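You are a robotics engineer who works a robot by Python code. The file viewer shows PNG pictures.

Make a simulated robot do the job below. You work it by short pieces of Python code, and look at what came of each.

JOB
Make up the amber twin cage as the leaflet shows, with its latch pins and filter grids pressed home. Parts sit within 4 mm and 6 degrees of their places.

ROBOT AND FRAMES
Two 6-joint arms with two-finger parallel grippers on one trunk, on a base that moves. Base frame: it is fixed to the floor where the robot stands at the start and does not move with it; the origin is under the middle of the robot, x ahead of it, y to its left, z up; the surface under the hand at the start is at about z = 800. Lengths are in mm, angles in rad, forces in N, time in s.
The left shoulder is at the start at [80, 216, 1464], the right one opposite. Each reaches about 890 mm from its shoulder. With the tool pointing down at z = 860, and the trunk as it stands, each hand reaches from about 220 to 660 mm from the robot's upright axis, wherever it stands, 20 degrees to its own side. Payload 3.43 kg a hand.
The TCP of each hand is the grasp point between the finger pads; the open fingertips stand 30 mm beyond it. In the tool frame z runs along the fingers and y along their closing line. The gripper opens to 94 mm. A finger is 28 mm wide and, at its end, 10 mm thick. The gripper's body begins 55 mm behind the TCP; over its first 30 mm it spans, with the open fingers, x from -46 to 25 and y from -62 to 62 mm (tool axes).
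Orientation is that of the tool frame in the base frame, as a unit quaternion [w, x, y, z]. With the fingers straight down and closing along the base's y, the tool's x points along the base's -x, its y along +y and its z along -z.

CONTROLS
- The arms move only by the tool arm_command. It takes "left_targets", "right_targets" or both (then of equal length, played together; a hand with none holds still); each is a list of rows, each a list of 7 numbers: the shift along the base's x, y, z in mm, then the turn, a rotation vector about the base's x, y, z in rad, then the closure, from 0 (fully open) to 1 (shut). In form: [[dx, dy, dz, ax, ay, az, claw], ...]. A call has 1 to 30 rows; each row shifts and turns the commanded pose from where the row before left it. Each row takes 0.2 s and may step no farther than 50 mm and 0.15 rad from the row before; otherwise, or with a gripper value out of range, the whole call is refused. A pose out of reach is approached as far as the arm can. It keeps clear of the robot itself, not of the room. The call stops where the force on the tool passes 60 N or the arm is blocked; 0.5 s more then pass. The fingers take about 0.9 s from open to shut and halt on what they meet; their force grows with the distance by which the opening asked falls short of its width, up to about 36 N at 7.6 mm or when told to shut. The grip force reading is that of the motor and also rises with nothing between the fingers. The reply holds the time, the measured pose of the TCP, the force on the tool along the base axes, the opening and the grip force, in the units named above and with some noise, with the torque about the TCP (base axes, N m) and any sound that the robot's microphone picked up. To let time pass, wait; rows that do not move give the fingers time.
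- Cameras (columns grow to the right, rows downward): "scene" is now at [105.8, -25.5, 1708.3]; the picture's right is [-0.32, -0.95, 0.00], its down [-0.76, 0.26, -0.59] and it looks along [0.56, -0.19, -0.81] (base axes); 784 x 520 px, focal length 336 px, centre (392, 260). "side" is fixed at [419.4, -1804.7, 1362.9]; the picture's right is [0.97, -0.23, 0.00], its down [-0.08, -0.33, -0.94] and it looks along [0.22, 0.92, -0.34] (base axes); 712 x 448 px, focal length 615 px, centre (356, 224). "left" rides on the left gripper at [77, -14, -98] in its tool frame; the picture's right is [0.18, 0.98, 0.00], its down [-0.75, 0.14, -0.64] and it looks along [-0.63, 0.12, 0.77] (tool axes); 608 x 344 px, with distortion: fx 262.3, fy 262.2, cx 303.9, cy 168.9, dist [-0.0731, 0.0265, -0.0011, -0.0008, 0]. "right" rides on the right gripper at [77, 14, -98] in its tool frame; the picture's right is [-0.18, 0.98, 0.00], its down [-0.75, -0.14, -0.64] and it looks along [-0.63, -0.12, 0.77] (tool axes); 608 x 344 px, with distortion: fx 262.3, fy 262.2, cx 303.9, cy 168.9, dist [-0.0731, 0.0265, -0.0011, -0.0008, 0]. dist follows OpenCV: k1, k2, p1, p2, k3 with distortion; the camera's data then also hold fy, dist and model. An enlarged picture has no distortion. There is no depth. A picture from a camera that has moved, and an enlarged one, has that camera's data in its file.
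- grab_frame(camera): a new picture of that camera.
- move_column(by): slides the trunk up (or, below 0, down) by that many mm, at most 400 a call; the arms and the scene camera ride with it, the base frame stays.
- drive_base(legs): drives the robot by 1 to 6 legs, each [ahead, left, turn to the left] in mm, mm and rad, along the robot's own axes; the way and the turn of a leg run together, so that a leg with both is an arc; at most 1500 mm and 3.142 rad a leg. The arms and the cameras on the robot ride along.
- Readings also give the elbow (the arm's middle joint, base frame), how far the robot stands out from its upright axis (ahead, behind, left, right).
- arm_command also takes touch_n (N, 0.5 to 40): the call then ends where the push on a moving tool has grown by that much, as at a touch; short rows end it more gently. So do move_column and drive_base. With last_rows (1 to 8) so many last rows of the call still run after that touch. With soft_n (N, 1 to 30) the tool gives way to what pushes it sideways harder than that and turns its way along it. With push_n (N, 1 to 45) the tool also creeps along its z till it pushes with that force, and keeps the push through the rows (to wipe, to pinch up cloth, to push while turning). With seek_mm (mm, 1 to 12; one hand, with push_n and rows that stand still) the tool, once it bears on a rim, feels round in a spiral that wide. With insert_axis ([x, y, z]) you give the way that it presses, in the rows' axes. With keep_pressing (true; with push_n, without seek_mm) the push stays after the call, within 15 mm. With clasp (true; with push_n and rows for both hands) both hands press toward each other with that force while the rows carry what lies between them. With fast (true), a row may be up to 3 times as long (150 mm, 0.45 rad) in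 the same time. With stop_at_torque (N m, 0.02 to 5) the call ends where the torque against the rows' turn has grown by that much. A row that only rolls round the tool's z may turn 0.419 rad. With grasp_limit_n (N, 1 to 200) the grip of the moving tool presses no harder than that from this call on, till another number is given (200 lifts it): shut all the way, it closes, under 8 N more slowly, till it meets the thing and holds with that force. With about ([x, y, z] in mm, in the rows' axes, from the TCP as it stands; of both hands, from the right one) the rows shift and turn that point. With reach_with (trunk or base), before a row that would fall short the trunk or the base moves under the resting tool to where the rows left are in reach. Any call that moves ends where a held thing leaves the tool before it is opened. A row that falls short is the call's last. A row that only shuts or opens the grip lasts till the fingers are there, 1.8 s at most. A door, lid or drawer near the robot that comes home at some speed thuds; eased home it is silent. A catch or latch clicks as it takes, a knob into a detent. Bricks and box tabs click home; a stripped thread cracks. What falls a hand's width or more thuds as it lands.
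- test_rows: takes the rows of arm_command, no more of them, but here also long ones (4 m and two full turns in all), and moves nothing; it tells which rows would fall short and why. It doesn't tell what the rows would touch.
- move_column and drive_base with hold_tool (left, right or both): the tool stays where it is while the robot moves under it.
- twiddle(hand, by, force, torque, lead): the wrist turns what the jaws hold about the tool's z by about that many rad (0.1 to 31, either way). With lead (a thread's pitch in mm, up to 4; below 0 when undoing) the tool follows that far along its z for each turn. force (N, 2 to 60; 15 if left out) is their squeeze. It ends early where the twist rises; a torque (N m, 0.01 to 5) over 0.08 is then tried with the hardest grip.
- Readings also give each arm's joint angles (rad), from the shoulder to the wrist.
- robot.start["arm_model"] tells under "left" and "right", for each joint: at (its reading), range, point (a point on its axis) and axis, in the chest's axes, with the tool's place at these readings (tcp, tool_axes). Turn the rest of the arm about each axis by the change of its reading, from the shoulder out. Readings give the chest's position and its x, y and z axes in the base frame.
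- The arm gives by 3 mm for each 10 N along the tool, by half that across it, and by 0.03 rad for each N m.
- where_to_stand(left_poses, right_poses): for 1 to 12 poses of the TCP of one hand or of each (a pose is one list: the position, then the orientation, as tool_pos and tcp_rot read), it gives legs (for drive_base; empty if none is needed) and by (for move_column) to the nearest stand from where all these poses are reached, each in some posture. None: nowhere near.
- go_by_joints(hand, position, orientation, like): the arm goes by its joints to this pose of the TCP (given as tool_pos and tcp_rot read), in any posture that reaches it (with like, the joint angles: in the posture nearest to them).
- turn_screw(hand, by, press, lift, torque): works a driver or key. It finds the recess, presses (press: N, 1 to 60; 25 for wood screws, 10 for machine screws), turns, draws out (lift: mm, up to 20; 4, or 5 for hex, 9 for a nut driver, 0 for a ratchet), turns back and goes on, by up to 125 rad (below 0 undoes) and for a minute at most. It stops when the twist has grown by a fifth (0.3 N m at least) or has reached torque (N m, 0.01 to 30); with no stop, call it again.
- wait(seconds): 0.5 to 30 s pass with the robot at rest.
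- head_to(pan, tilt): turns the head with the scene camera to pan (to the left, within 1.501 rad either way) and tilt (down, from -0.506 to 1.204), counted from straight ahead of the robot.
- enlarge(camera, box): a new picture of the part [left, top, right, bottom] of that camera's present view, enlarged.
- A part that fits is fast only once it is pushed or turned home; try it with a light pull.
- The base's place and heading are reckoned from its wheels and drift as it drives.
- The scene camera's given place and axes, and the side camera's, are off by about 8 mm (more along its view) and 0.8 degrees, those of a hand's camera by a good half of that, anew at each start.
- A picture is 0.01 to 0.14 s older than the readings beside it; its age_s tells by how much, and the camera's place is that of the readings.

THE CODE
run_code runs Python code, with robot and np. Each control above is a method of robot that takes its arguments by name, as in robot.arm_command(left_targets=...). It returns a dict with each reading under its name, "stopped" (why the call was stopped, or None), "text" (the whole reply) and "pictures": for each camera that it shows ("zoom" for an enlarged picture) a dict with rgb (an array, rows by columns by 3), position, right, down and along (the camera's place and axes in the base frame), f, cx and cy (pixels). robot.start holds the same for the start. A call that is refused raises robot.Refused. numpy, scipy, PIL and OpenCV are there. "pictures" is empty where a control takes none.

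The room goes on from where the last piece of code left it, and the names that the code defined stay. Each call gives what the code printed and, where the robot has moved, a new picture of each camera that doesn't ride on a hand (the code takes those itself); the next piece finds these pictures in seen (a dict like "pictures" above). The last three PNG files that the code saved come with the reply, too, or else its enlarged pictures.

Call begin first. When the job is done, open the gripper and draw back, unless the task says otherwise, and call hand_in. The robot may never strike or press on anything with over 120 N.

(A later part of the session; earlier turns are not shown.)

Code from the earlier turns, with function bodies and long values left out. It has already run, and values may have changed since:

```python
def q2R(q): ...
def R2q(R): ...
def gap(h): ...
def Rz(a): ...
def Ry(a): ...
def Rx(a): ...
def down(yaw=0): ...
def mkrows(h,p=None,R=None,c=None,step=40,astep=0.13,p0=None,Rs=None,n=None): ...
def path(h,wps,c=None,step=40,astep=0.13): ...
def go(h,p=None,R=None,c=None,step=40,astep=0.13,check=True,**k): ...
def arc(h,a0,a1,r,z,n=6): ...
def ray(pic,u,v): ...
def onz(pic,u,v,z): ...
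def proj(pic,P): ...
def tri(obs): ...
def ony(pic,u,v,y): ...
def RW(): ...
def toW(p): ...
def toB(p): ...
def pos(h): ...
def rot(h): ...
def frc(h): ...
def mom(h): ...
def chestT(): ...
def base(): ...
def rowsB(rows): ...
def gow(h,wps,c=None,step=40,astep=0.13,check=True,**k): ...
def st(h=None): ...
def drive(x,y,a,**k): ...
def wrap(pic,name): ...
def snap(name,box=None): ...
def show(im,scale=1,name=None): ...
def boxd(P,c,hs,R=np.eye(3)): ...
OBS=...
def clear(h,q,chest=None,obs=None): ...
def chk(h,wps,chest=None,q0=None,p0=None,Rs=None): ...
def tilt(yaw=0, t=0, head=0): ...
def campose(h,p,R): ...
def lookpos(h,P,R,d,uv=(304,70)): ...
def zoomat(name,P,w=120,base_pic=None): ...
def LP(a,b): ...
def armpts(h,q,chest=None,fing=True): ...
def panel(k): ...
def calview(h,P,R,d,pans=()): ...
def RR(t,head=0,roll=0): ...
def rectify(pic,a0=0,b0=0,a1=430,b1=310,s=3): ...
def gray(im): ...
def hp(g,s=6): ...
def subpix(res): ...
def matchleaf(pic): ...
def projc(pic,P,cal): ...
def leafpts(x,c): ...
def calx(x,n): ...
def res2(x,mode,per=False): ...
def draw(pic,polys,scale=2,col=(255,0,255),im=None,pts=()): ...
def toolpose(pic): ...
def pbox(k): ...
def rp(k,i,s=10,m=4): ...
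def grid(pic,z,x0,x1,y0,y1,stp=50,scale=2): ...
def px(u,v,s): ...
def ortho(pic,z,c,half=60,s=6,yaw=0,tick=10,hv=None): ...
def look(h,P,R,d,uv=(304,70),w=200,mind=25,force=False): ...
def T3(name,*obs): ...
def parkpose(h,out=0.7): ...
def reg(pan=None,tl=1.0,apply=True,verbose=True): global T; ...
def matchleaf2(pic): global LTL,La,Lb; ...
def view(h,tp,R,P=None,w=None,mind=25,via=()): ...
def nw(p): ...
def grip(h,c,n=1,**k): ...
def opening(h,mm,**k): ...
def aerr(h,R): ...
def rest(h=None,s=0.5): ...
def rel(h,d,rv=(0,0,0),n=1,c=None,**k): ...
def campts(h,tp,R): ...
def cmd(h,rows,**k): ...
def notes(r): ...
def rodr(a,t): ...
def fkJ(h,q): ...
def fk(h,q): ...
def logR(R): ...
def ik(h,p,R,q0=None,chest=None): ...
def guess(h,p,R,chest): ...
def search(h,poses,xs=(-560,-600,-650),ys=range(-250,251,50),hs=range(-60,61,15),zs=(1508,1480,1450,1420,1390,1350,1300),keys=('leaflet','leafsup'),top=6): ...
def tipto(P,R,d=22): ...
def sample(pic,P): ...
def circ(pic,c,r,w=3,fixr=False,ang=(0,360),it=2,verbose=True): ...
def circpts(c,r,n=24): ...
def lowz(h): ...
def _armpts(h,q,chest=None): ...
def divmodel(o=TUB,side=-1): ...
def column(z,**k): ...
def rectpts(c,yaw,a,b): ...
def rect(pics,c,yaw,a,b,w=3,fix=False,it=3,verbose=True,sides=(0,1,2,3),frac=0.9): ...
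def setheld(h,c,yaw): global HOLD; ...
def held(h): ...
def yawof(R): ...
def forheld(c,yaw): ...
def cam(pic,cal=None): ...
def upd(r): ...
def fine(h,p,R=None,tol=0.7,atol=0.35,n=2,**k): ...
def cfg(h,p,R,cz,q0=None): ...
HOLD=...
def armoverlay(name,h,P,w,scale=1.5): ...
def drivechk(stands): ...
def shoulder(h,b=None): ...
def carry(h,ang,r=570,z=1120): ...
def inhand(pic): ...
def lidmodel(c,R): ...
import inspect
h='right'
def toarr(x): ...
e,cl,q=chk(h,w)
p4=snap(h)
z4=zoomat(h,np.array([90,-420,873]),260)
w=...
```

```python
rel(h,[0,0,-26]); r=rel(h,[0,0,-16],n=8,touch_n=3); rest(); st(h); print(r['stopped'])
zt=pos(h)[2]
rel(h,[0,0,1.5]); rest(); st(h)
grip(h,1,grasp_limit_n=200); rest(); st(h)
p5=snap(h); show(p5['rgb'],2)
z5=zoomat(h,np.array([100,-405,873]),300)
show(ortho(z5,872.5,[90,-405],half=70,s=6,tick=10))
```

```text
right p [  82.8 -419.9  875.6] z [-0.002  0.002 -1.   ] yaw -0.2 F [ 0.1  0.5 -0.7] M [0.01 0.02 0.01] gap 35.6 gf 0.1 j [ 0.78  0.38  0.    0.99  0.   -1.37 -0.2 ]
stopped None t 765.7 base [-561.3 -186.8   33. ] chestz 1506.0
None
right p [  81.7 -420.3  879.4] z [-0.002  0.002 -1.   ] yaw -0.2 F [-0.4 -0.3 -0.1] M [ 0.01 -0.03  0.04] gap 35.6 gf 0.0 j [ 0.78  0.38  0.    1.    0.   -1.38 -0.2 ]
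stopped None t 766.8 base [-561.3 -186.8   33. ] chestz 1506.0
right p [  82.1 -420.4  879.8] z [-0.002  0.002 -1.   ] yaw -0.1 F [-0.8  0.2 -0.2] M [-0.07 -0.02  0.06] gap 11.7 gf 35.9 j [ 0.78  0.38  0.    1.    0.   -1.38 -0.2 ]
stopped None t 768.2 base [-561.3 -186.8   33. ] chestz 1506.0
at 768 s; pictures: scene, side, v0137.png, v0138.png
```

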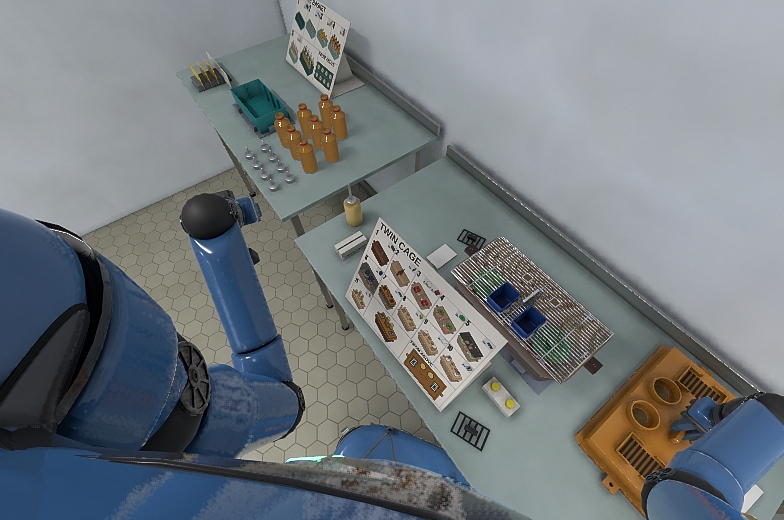

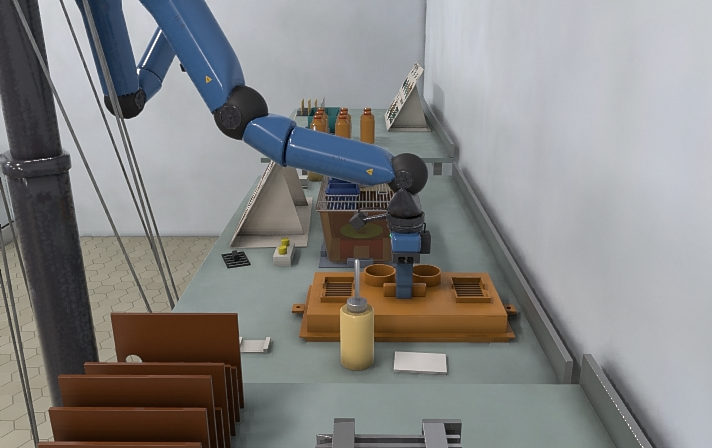

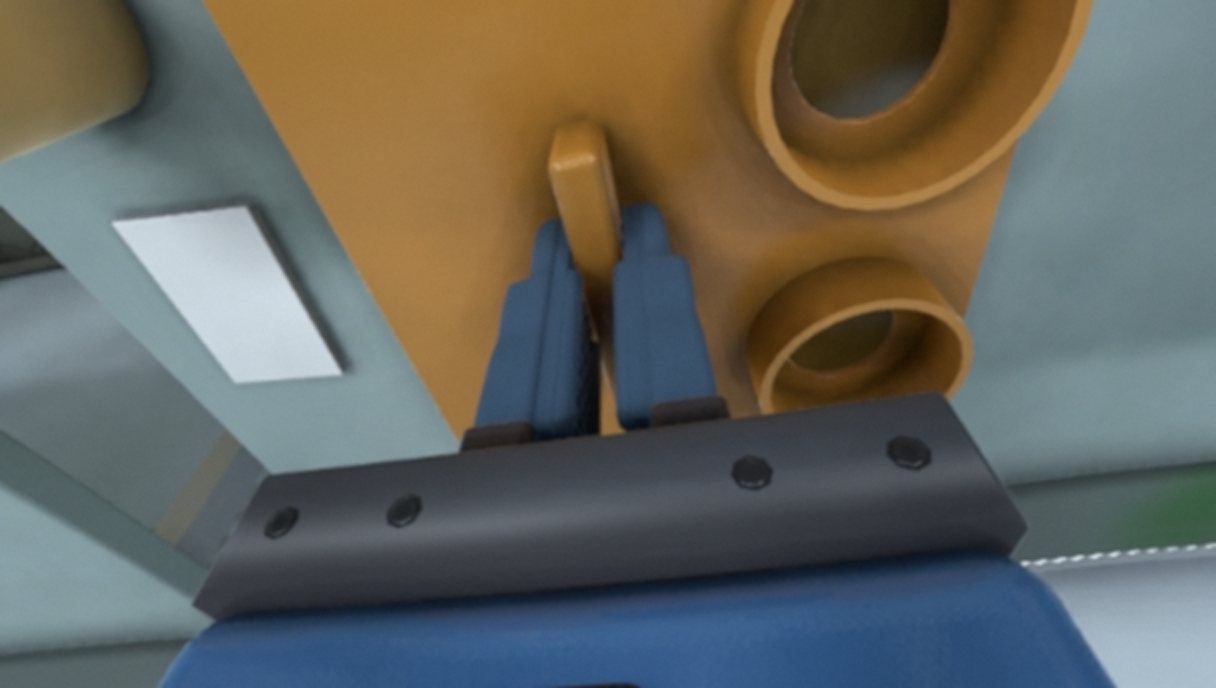

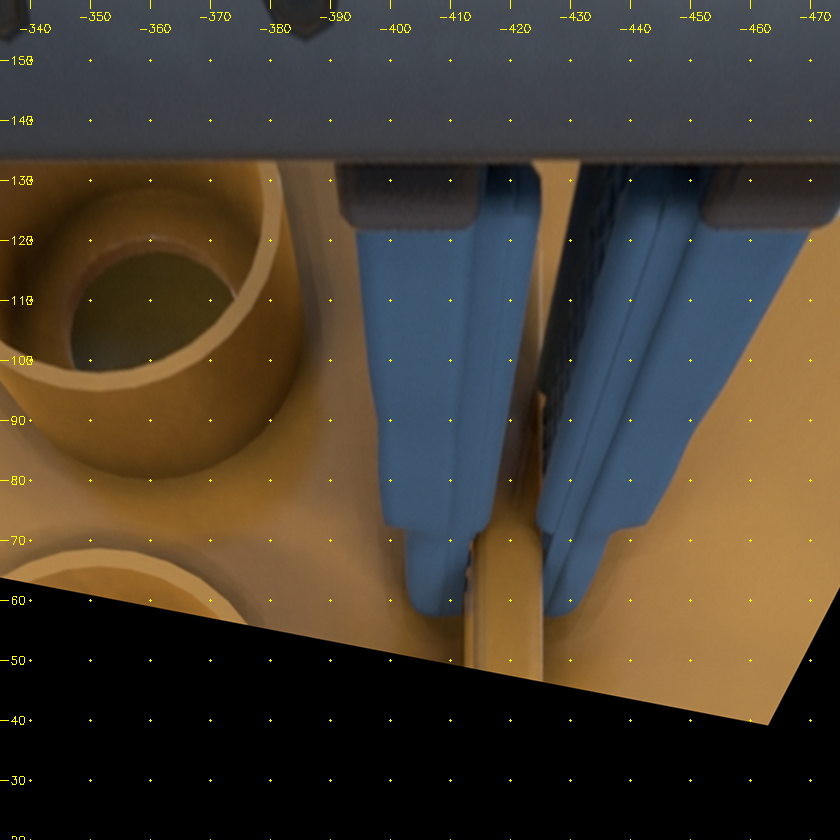

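```python
TOPC=np.array([82.3,-402.3,800.]); setheld(h,TOPC,0.15)
rel(h,[0,0,6],n=2); rest(); st(h)
rel(h,[0,0,19],n=2); rest(s=1.0); st(h)
p6=snap(h)
zs2=snap('side',[280,240,530,350]); show(zs2['rgb'],1.5)
d=np.abs(p6['rgb'].astype(int)-p5['rgb'].astype(int)).sum(2); show(np.clip(d*2,0,255).astype(np.uint8)[...,None].repeat(3,2),2)
```

```text
held [-0.33 17.94 79.84]
right p [  81.5 -421.6  881.3] z [-0.004 -0.    -1.   ] yaw -0.2 F [ 0.1 -0.6 -5.5] M [-0.08  0.02 -0.02] gap 11.7 gf 36.2 j [ 0.78  0.37  0.    1.02 -0.   -1.4  -0.2 ]
stopped None t 769.5 base [-561.3 -186.8   33. ] chestz 1506.0
right p [  82.2 -420.7  903.3] z [-0.004 -0.002 -1.   ] yaw -0.2 F [-0.2 -0.7 -5.3] M [-0.11  0.   -0.01] gap 11.7 gf 36.0 j [ 0.78  0.35  0.    1.12 -0.   -1.47 -0.2 ]
stopped None t 771.3 base [-561.3 -186.8   33. ] chestz 1506.0
at 771 s; pictures: scene, side, v0139.png, v0140.png
```

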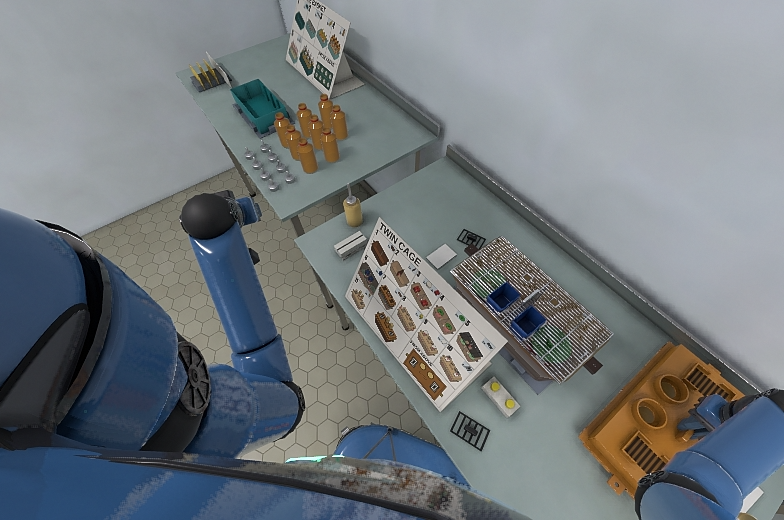

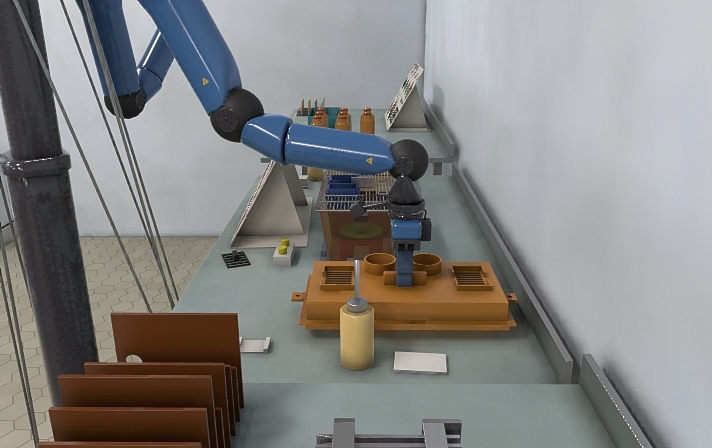

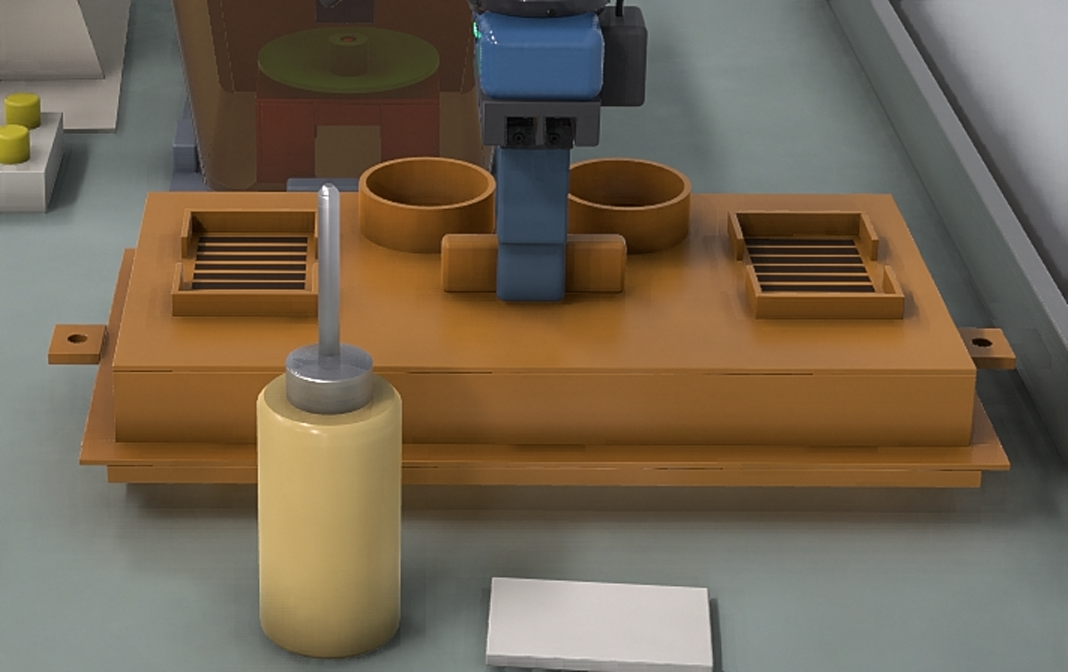

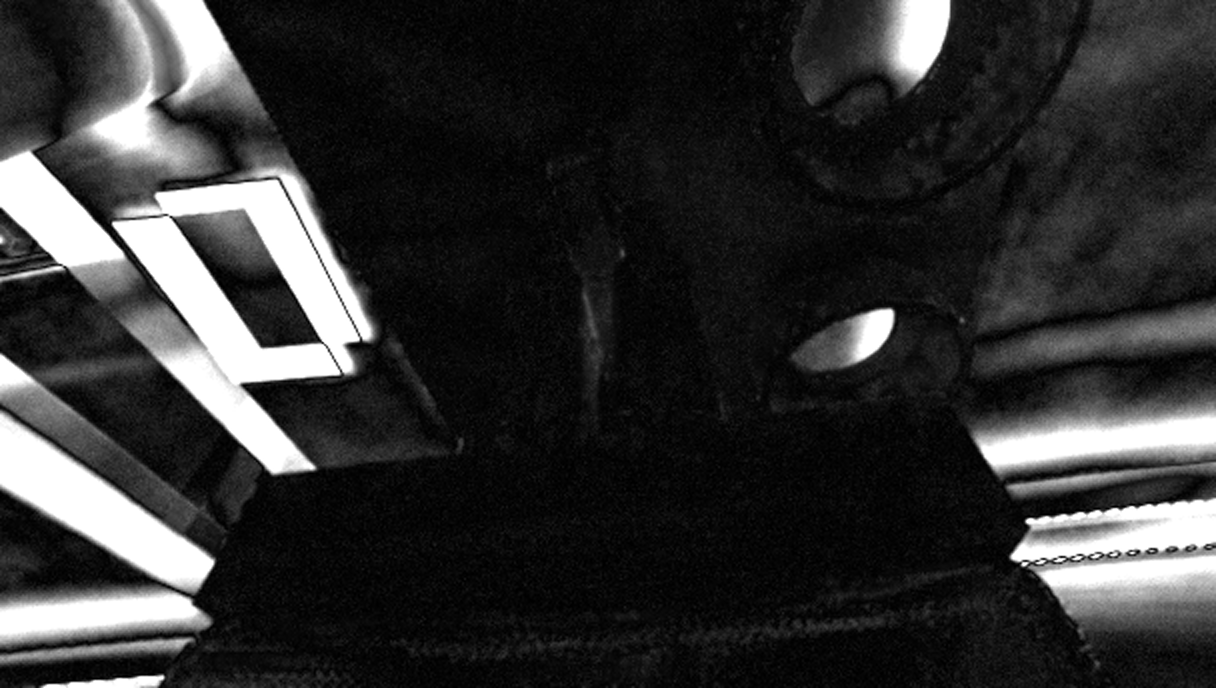

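```python
HOLD['t']=np.array([-0.2,18.0,79.0])
gow(h,[(np.array([82.3,-420.4,1053.]),down(0))],step=25)
gow(h,[(np.array([75,-280,1053.]),down(0))],step=25)
gow(h,[(np.array([55,-265,1053.]),down(-45))],step=25,astep=0.07); st(h)
gow(h,[(np.array([30,-245,1053.]),down(-90))],step=25,astep=0.07); rest(); st(h)
p6=snap(h)
d=np.abs(p6['rgb'].astype(int)-p5['rgb'].astype(int)).sum(2); show(np.clip(d*2,0,255).astype(np.uint8)[...,None].repeat(3,2),1)
```

```text
right p [  56.5 -264.6 1053.6] z [-0.003 -0.003 -1.   ] yaw -45.1 F [ 0.2 -0.1 -6. ] M [-0.07  0.09 -0.01] gap 11.7 gf 36.3 j [ 0.44  0.28  0.    1.7  -0.   -1.98  0.92]
stopped None t 777.4 base [-561.3 -186.8   33. ] chestz 1506.0
right p [  31.8 -244.3 1052.6] z [ 0.    -0.003 -1.   ] yaw -90.0 F [ 1.3  0.2 -5.5] M [0.02 0.07 0.  ] gap 11.7 gf 36.5 j [ 0.38  0.22  0.    1.79 -0.   -2.    1.76]
stopped None t 780.8 base [-561.3 -186.8   33. ] chestz 1506.0
at 781 s; pictures: scene, side, v0141.png
```

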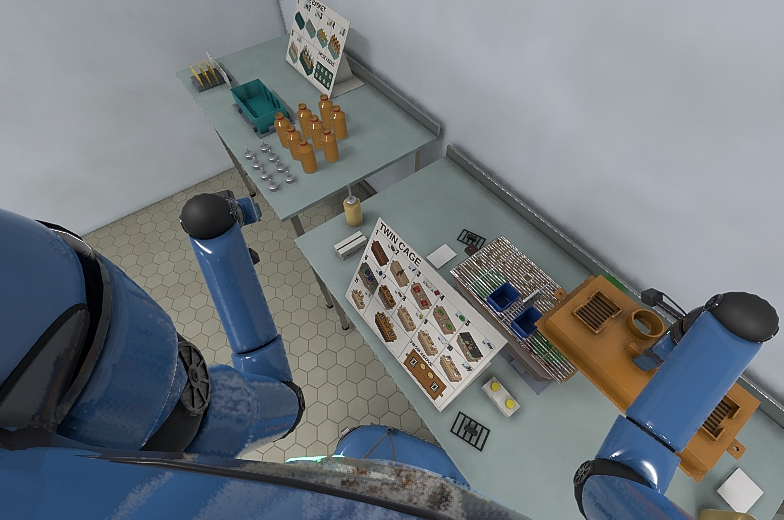

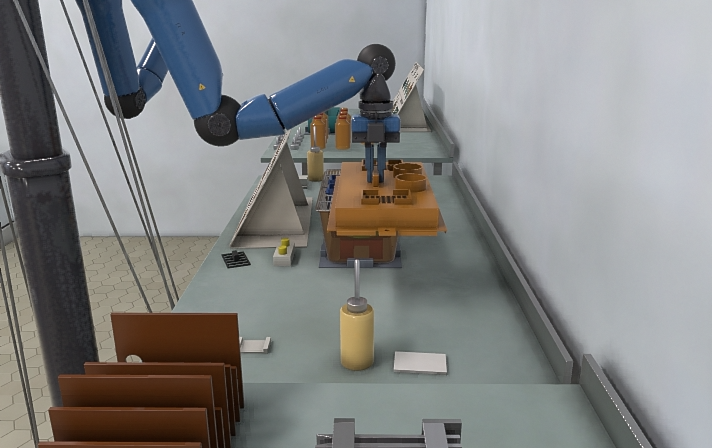

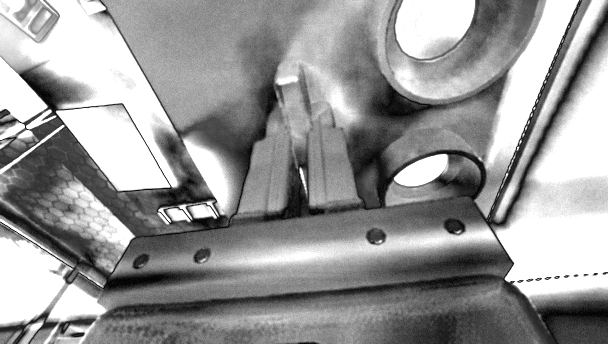

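```python
tp,R=forheld(np.array([0.1,0.15,974.]),-89.83); print(tp,yawof(R))
gow(h,[(tp,R)],step=25); rest(); fine(h,tp,R); st(h)
tp,R=forheld(np.array([0.1,0.15,947.]),-89.83)
go(h,tp,R,touch_n=3); rest(); st(h); print(held(h))
zs2=snap('side',[305,150,425,250]); show(zs2['rgb'],1.5)
sc=snap('scene'); 
z1=zoomat('scene',np.array([0,200,945]),90); z2=zoomat('scene',np.array([0,-200,945]),90)
show(z1['rgb']); show(z2['rgb'])
```

```text
[ -18.03857041    0.19403763 1052.96854009] 89.93911080387488
fine err [ 0.75 -2.79 -0.63] [ 0.04 -0.03  0.09]
right p [ -18.8    3.  1053.6] z [ 0.001  0.002 -1.   ] yaw -90.2 F [ 0.1  0.  -4.7] M [-0.02  0.09  0.01] gap 11.7 gf 35.7 j [-0.16  0.4   0.    1.52  0.   -1.92  2.31]
stopped None t 785.3 base [-561.3 -186.8   33. ] chestz 1503.9
right p [ -16.2    0.4 1025. ] z [ 0.001  0.002 -1.   ] yaw -90.2 F [ 0.5  0.4 -6. ] M [-0.01  0.14  0.  ] gap 11.7 gf 35.4 j [-0.15  0.38  0.    1.46  0.   -1.83  2.3 ]
stopped None t 787.3 base [-561.3 -186.8   33. ] chestz 1503.9
(array([  1.86451999,   0.27750226, 946.02215013]), array([[ 0.00139495,  0.99999889,  0.00051735],
       [-0.99999882,  0.00139461,  0.00064872],
       [ 0.00064799, -0.00051826,  0.99999966]]))
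at 787 s; pictures: scene, side, v0142.png, v0143.png, v0144.png
```

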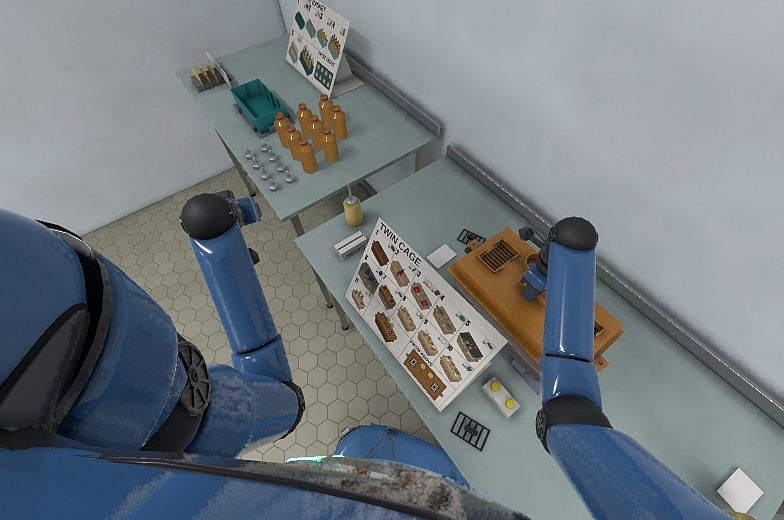

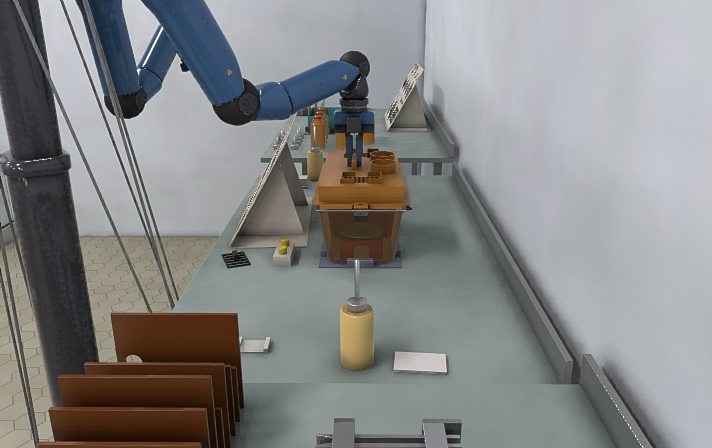

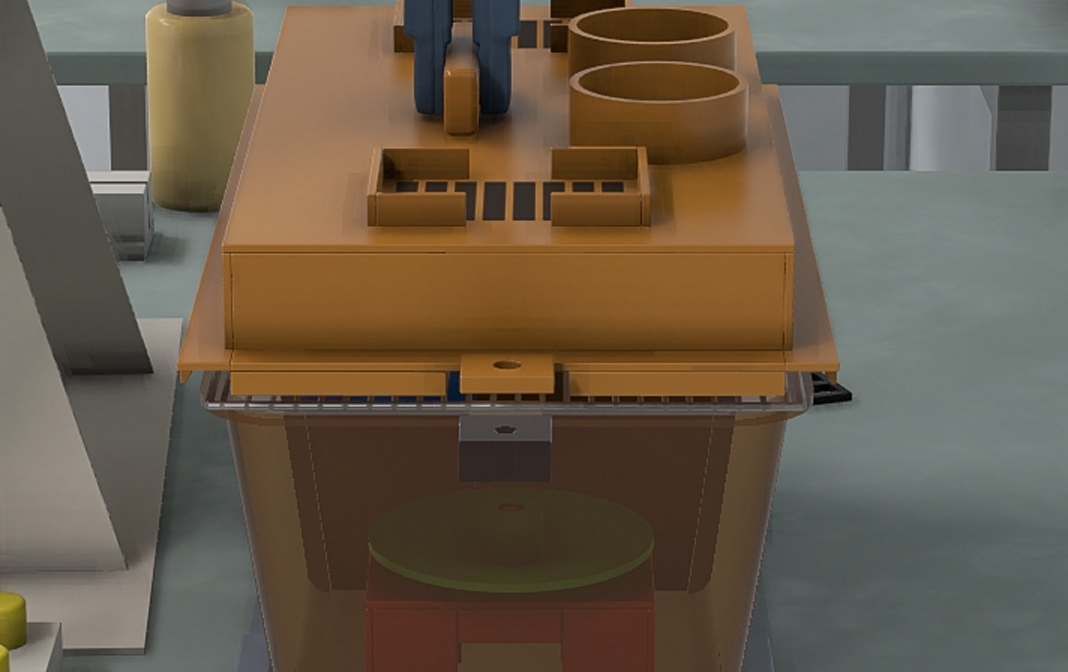

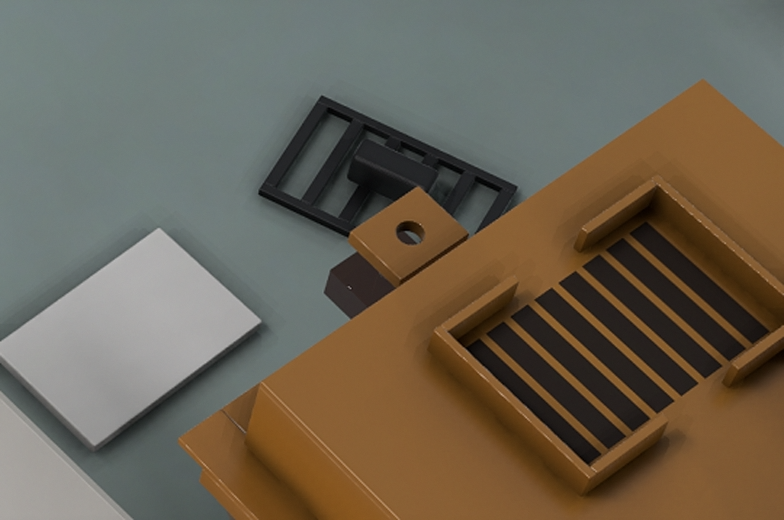

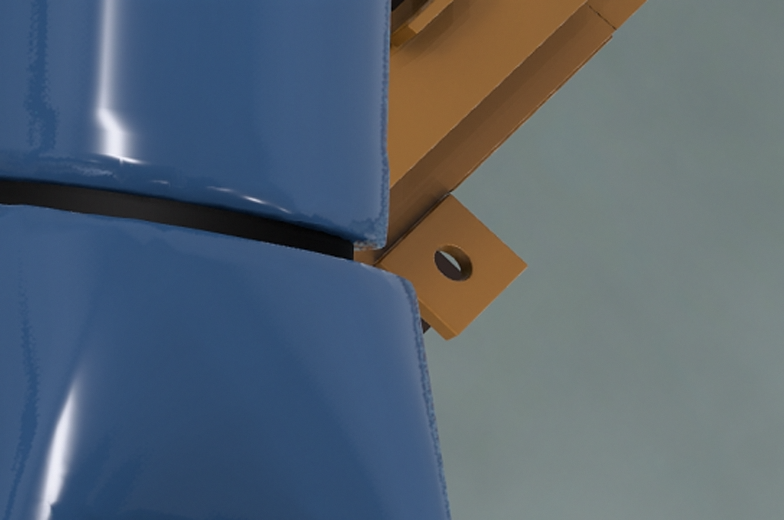

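```python
for z_ in (958,959,960):
    print(z_,onz(z1,411,233,z_), onz(z2,453,263,z_))
print(onz(z1,328,271,938), onz(z1,349,237,959),onz(z1,418,186,959), onz(z2,527,264,959), onz(z2,457,333,959))
P=np.mean([ (rest(),pos(h))[1] for i in range(4)],0); print(P)
```

```text
958 [  5.06799751 200.57663495 958.        ] [   4.60430805 -206.64807544  958.        ]
959 [  4.43517083 200.18976704 959.        ] [   3.972082   -206.50745717  959.        ]
960 [  3.80234415 199.80289913 960.        ] [   3.33985595 -206.36683891  960.        ]
[-14.0510576  213.64825218 938.        ] [-12.27068126 210.92952119 959.        ] [ 19.01579219 212.14691588 959.        ] [  18.9414749  -218.01745666  959.        ] [ -10.38475692 -217.89327822  959.        ]
[ -16.18443162    0.41274563 1025.225     ]
at 789 s; pictures: scene, side
```

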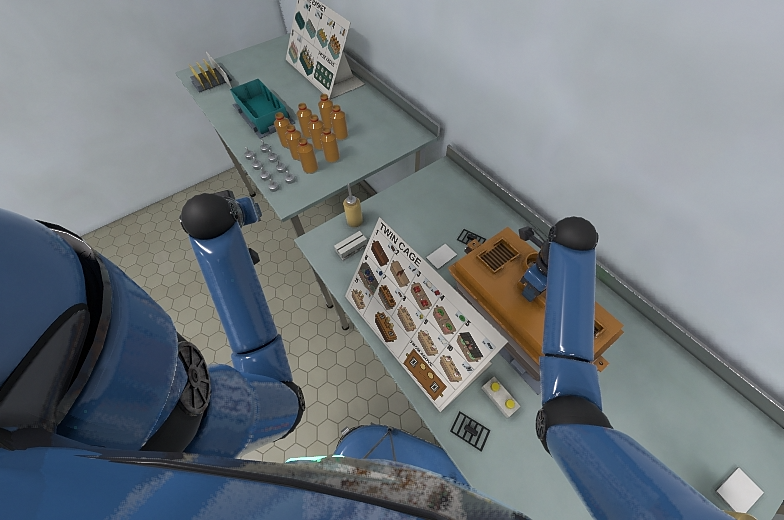

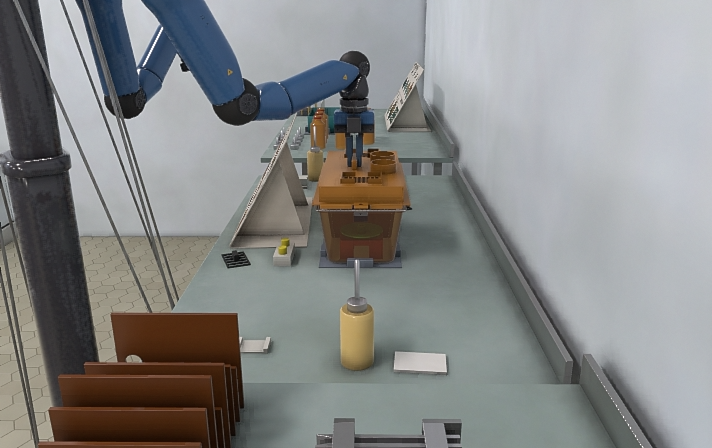

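```python
rel(h,[-1.2,1.0,0],rv=(0,0,0.1)); rest(); st(h)
r=rel(h,[0,0,-18],n=12,touch_n=4); rest(); st(h); print(held(h)[0])
zs2=snap('side',[305,150,425,250]); show(zs2['rgb'],1.5)
z1=zoomat('scene',np.array([0,200,945]),70); z2=zoomat('scene',np.array([0,-200,945]),70)
show(z1['rgb']); show(z2['rgb'])
```

```text
right p [ -17.3    0.5 1025.2] z [ 0.001  0.002 -1.   ] yaw -90.2 F [ 0.8 -0.4 -5.1] M [ 0.02  0.07 -0.01] gap 11.7 gf 35.7 j [-0.16  0.38  0.    1.46  0.   -1.84  2.3 ]
stopped None t 790.5 base [-561.3 -186.8   33. ] chestz 1503.9
  >> stopped in row 11 (right hand): the force on the tool changed by as much as was asked; 
right p [ -16.4   -0.1 1012.6] z [ 0.002  0.006 -1.   ] yaw -90.1 F [ 0.3  1.6 -4.7] M [0.14 0.09 0.03] gap 11.7 gf 35.9 j [-0.15  0.38  0.    1.43  0.   -1.79  2.3 ]
stopped None t 793.7 base [-561.3 -186.8   33. ] chestz 1503.9
[  1.73700994   0.18771971 933.63916378]
at 794 s; pictures: scene, side, v0145.png, v0146.png, v0147.png
```

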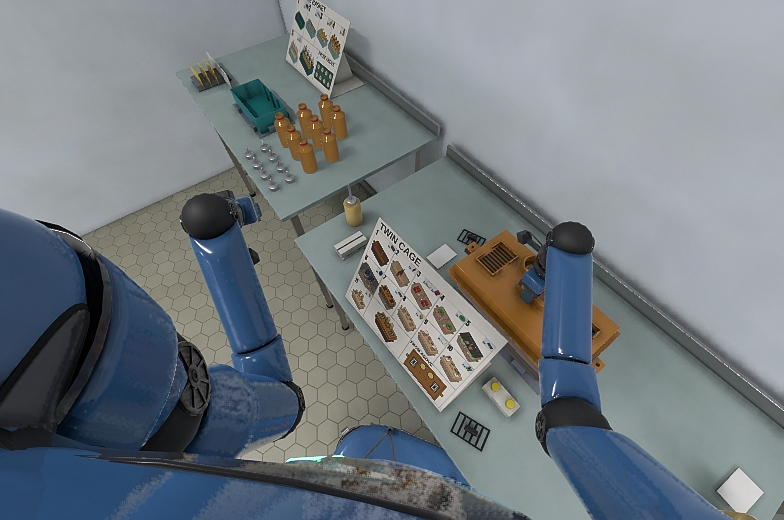

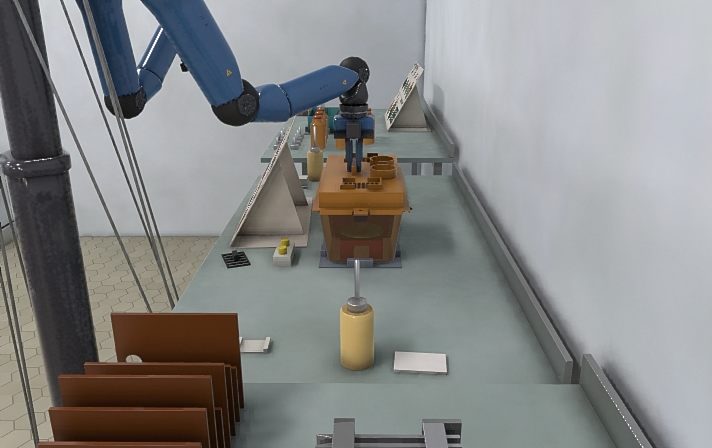

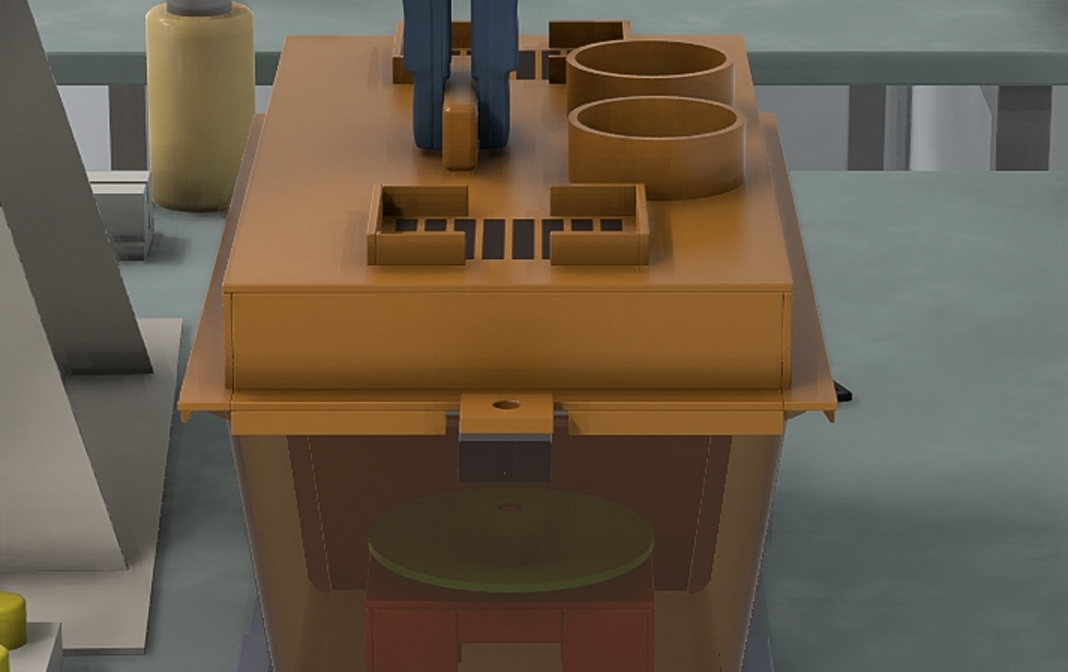

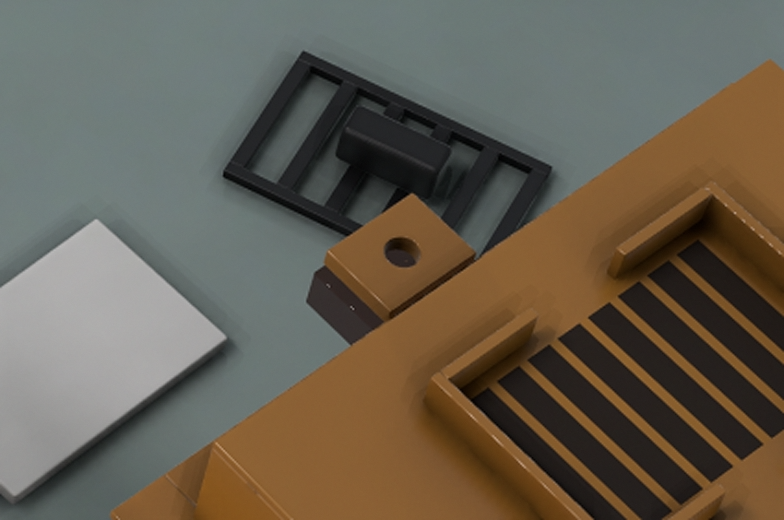

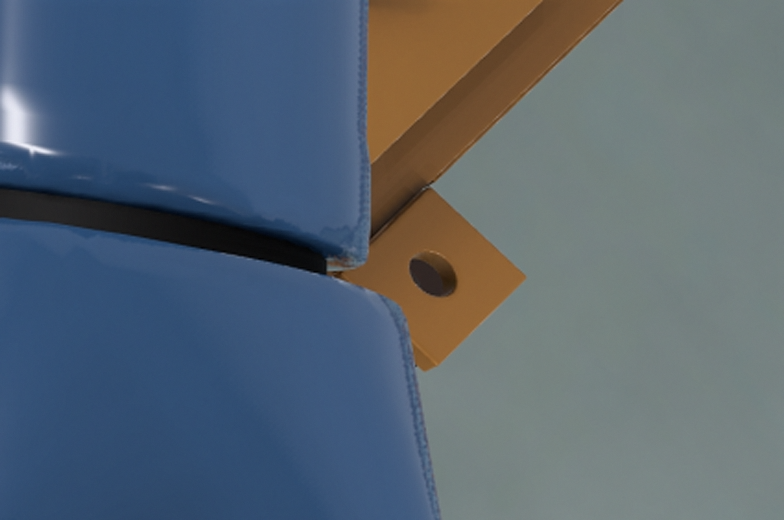

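```python
for i in range(5):
    rel(h,[0,0,-0.9]); rest(); print(np.round(pos(h),1),np.round(frc(h),1),np.round(mom(h),2), np.round(rot(h)[:,2],3))
    if frc(h)[2]>2: break
zs2=snap('side',[305,150,425,250]); show(zs2['rgb'],1.5)
z1=zoomat('scene',np.array([0,200,945]),70); 
show(z1['rgb'])
```

```text
[ -17.2   -0.  1012.4] [-0.   1.3 -3.7] [0.14 0.1  0.09] [ 0.002  0.006 -1.   ]
[ -17.3   -0.1 1012.1] [ 0.2  1.7 -1.4] [0.14 0.11 0.07] [ 0.002  0.006 -1.   ]
[ -18.3   -0.1 1011.7] [1.5 2.5 0.3] [-0.    0.14  0.07] [ 0.002  0.003 -1.   ]
[ -18.4   -0.2 1012.2] [1.7 2.4 3. ] [-0.03  0.17  0.09] [ 0.002  0.003 -1.   ]
at 797 s; pictures: scene, side, v0148.png, v0149.png
```

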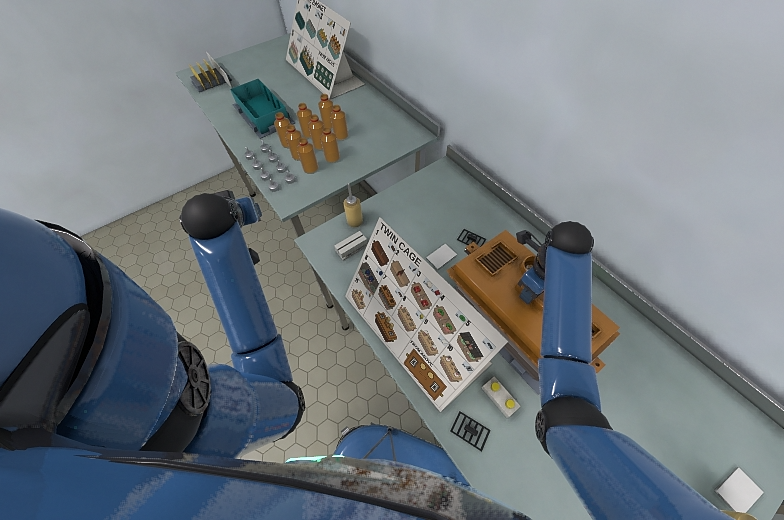

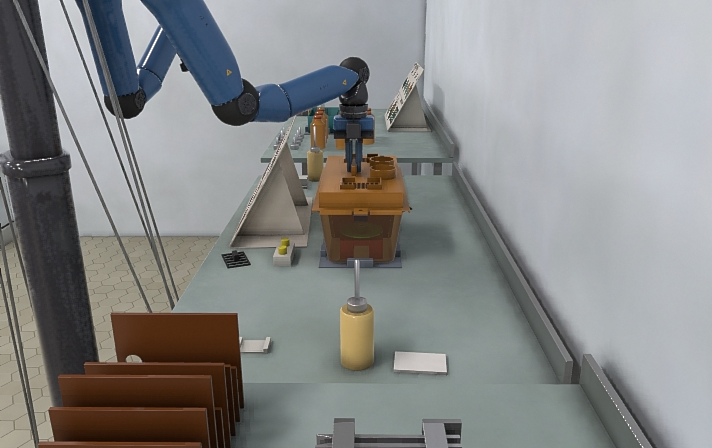

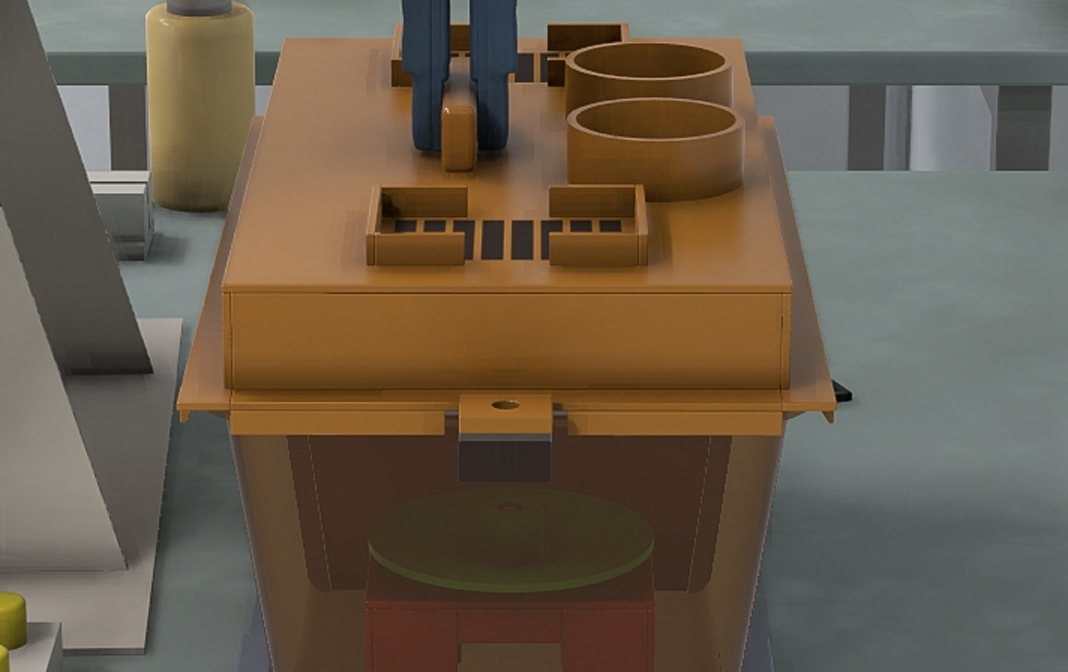

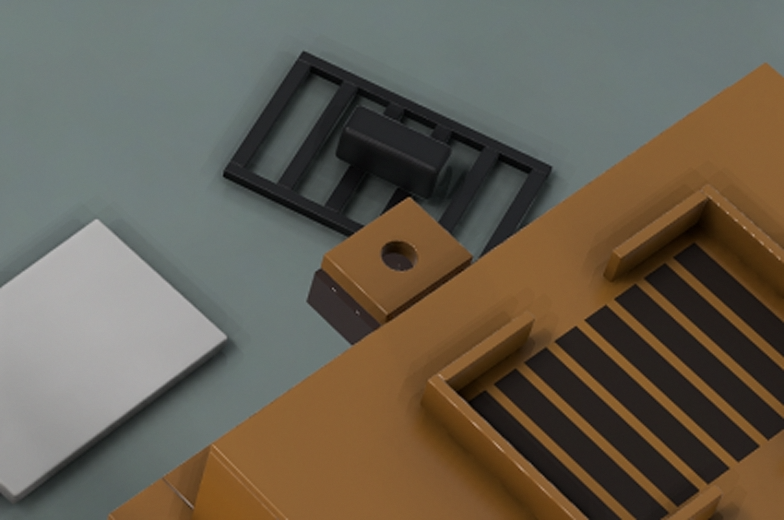

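```python
rel(h,[0,0,0.8]); opening(h,32); st(h)
rel(h,[0,0,40],touch_n=4); st(h)
OBS['top']=([0,0,960],[106,192,45],np.eye(3))
# camera straight above right hole
def camover(h,P,dist,R):
    cp=np.array([77,14 if h=='right' else -14,-98.])
    return np.array(P)+np.array([0,0,dist])-R@cp
R=tilt(-90,0,0)
R=down(-90)@Ry(np.radians(0)) if False else R
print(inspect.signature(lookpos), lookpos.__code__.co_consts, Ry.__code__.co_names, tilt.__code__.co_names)
gow(h,[(np.array([14,-255,1050.]),down(-90)),(np.array([14,-255,1000.]),down(-90))]); rest(); st(h)
q1=snap(h); show(q1['rgb'],2)
zq1=zoomat(h,np.array([0,-202.6,946]),100); print(zq1['position'])
show(ortho(zq1,946,[0,-202.6],half=25,s=14,tick=5))
```

```text
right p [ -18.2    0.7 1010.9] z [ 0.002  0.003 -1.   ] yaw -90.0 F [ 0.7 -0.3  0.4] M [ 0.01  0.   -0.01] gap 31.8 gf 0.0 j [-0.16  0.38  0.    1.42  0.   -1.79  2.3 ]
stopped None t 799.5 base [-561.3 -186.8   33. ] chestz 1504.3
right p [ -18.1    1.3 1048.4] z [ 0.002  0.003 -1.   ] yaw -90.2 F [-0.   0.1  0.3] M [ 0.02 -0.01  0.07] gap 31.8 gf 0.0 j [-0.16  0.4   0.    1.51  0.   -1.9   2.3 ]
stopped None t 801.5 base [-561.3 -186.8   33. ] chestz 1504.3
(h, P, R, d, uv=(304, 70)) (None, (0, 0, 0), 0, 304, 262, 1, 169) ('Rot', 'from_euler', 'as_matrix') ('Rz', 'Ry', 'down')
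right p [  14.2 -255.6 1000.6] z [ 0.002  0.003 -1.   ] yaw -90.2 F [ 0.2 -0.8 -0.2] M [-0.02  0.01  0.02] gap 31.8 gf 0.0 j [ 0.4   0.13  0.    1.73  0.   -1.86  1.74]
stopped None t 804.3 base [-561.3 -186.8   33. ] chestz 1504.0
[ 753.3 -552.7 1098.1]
at 804 s; pictures: scene, side, v0150.png, v0151.png
```

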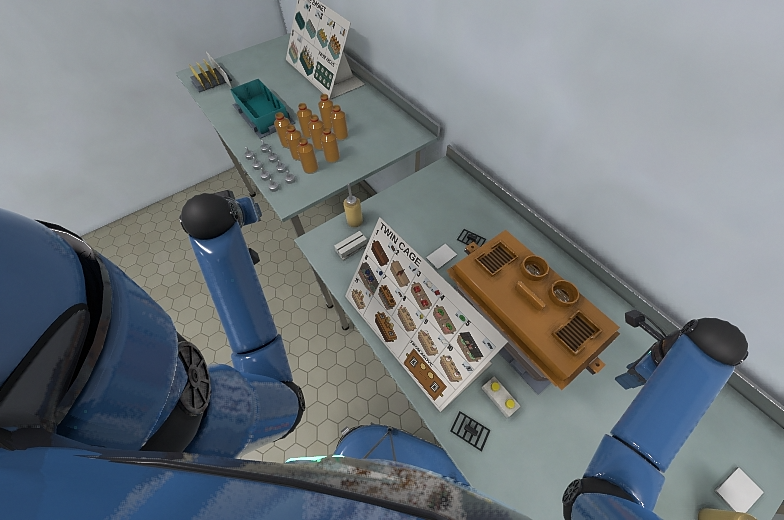

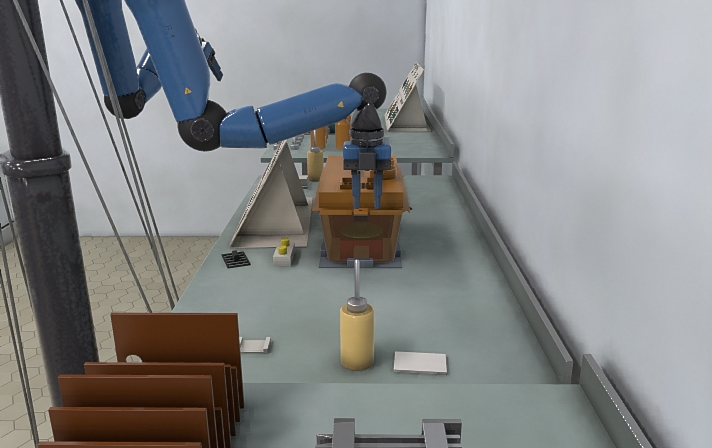

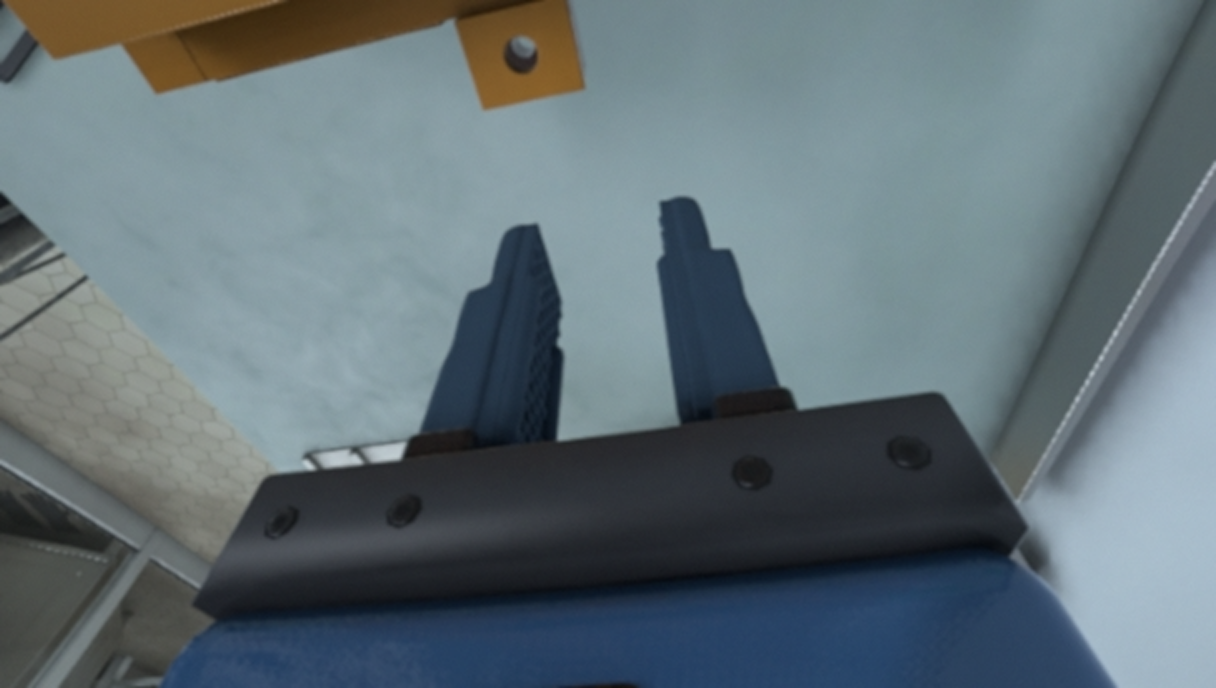

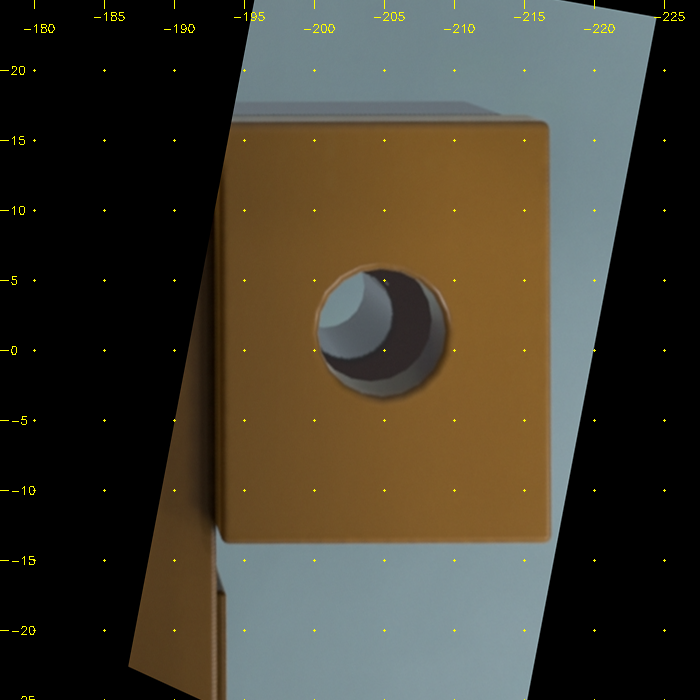

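```python
za0=zoomat('scene',np.array([0,200,945]),70)
gow(h,[(np.array([14,-255,1052.]),down(-90)),(np.array([-17.7,-1.0,1052.]),down(-90))]); 
go(h,np.array([-17.7,-1.0,1012.]),down(-90),touch_n=4); rest(); st(h)
grip(h,1,grasp_limit_n=200); rest(); st(h)
za1=zoomat('scene',np.array([0,200,945]),70)
rel(h,[0,0,3.0]); rest(); st(h)
za2=zoomat('scene',np.array([0,200,945]),70)
rel(h,[0,1.6,0]); rest(); st(h)
za3=zoomat('scene',np.array([0,200,945]),70)
def tabpos(z,zz):
    # centroid of the dark hole in orange tab
    o=ortho(z,zz,[2,202],half=20,s=10,tick=5)
    return toarr(o)
show(np.hstack([tabpos(z,946) for z in (za0,za1,za2,za3)]))
```

```text
right p [ -17.1   -0.3 1012.3] z [ 0.001  0.002 -1.   ] yaw -89.7 F [ 0.1 -0.8  0.3] M [-0.02  0.03  0.  ] gap 31.8 gf 0.0 j [-0.15  0.38  0.    1.42  0.   -1.8   2.29]
stopped None t 809.2 base [-561.3 -186.8   33. ] chestz 1504.0
right p [ -17.4   -0.4 1011.5] z [-0.     0.003 -1.   ] yaw -89.8 F [-0.6  0.3 -0.1] M [ 0.    0.04 -0.15] gap 11.8 gf 36.1 j [-0.15  0.38  0.    1.42  0.   -1.8   2.3 ]
stopped None t 810.8 base [-561.3 -186.8   33. ] chestz 1504.0
right p [ -16.1    0.8 1013.8] z [-0.007  0.001 -1.   ] yaw -89.7 F [-0.8 -0.4 -5.3] M [-0.01  0.15 -0.08] gap 11.8 gf 36.2 j [-0.15  0.38  0.    1.42  0.   -1.8   2.29]
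stopped None t 811.7 base [-561.3 -186.8   33. ] chestz 1504.4
right p [ -16.5    0.8 1012.5] z [-0.003 -0.    -1.   ] yaw -89.6 F [-0.  -1.6 -5.2] M [-0.03  0.09  0.01] gap 11.8 gf 35.5 j [-0.16  0.38  0.    1.42  0.   -1.8   2.3 ]
stopped None t 812.8 base [-561.3 -186.8   33. ] chestz 1504.4
at 813 s; pictures: scene, side, v0152.png
```

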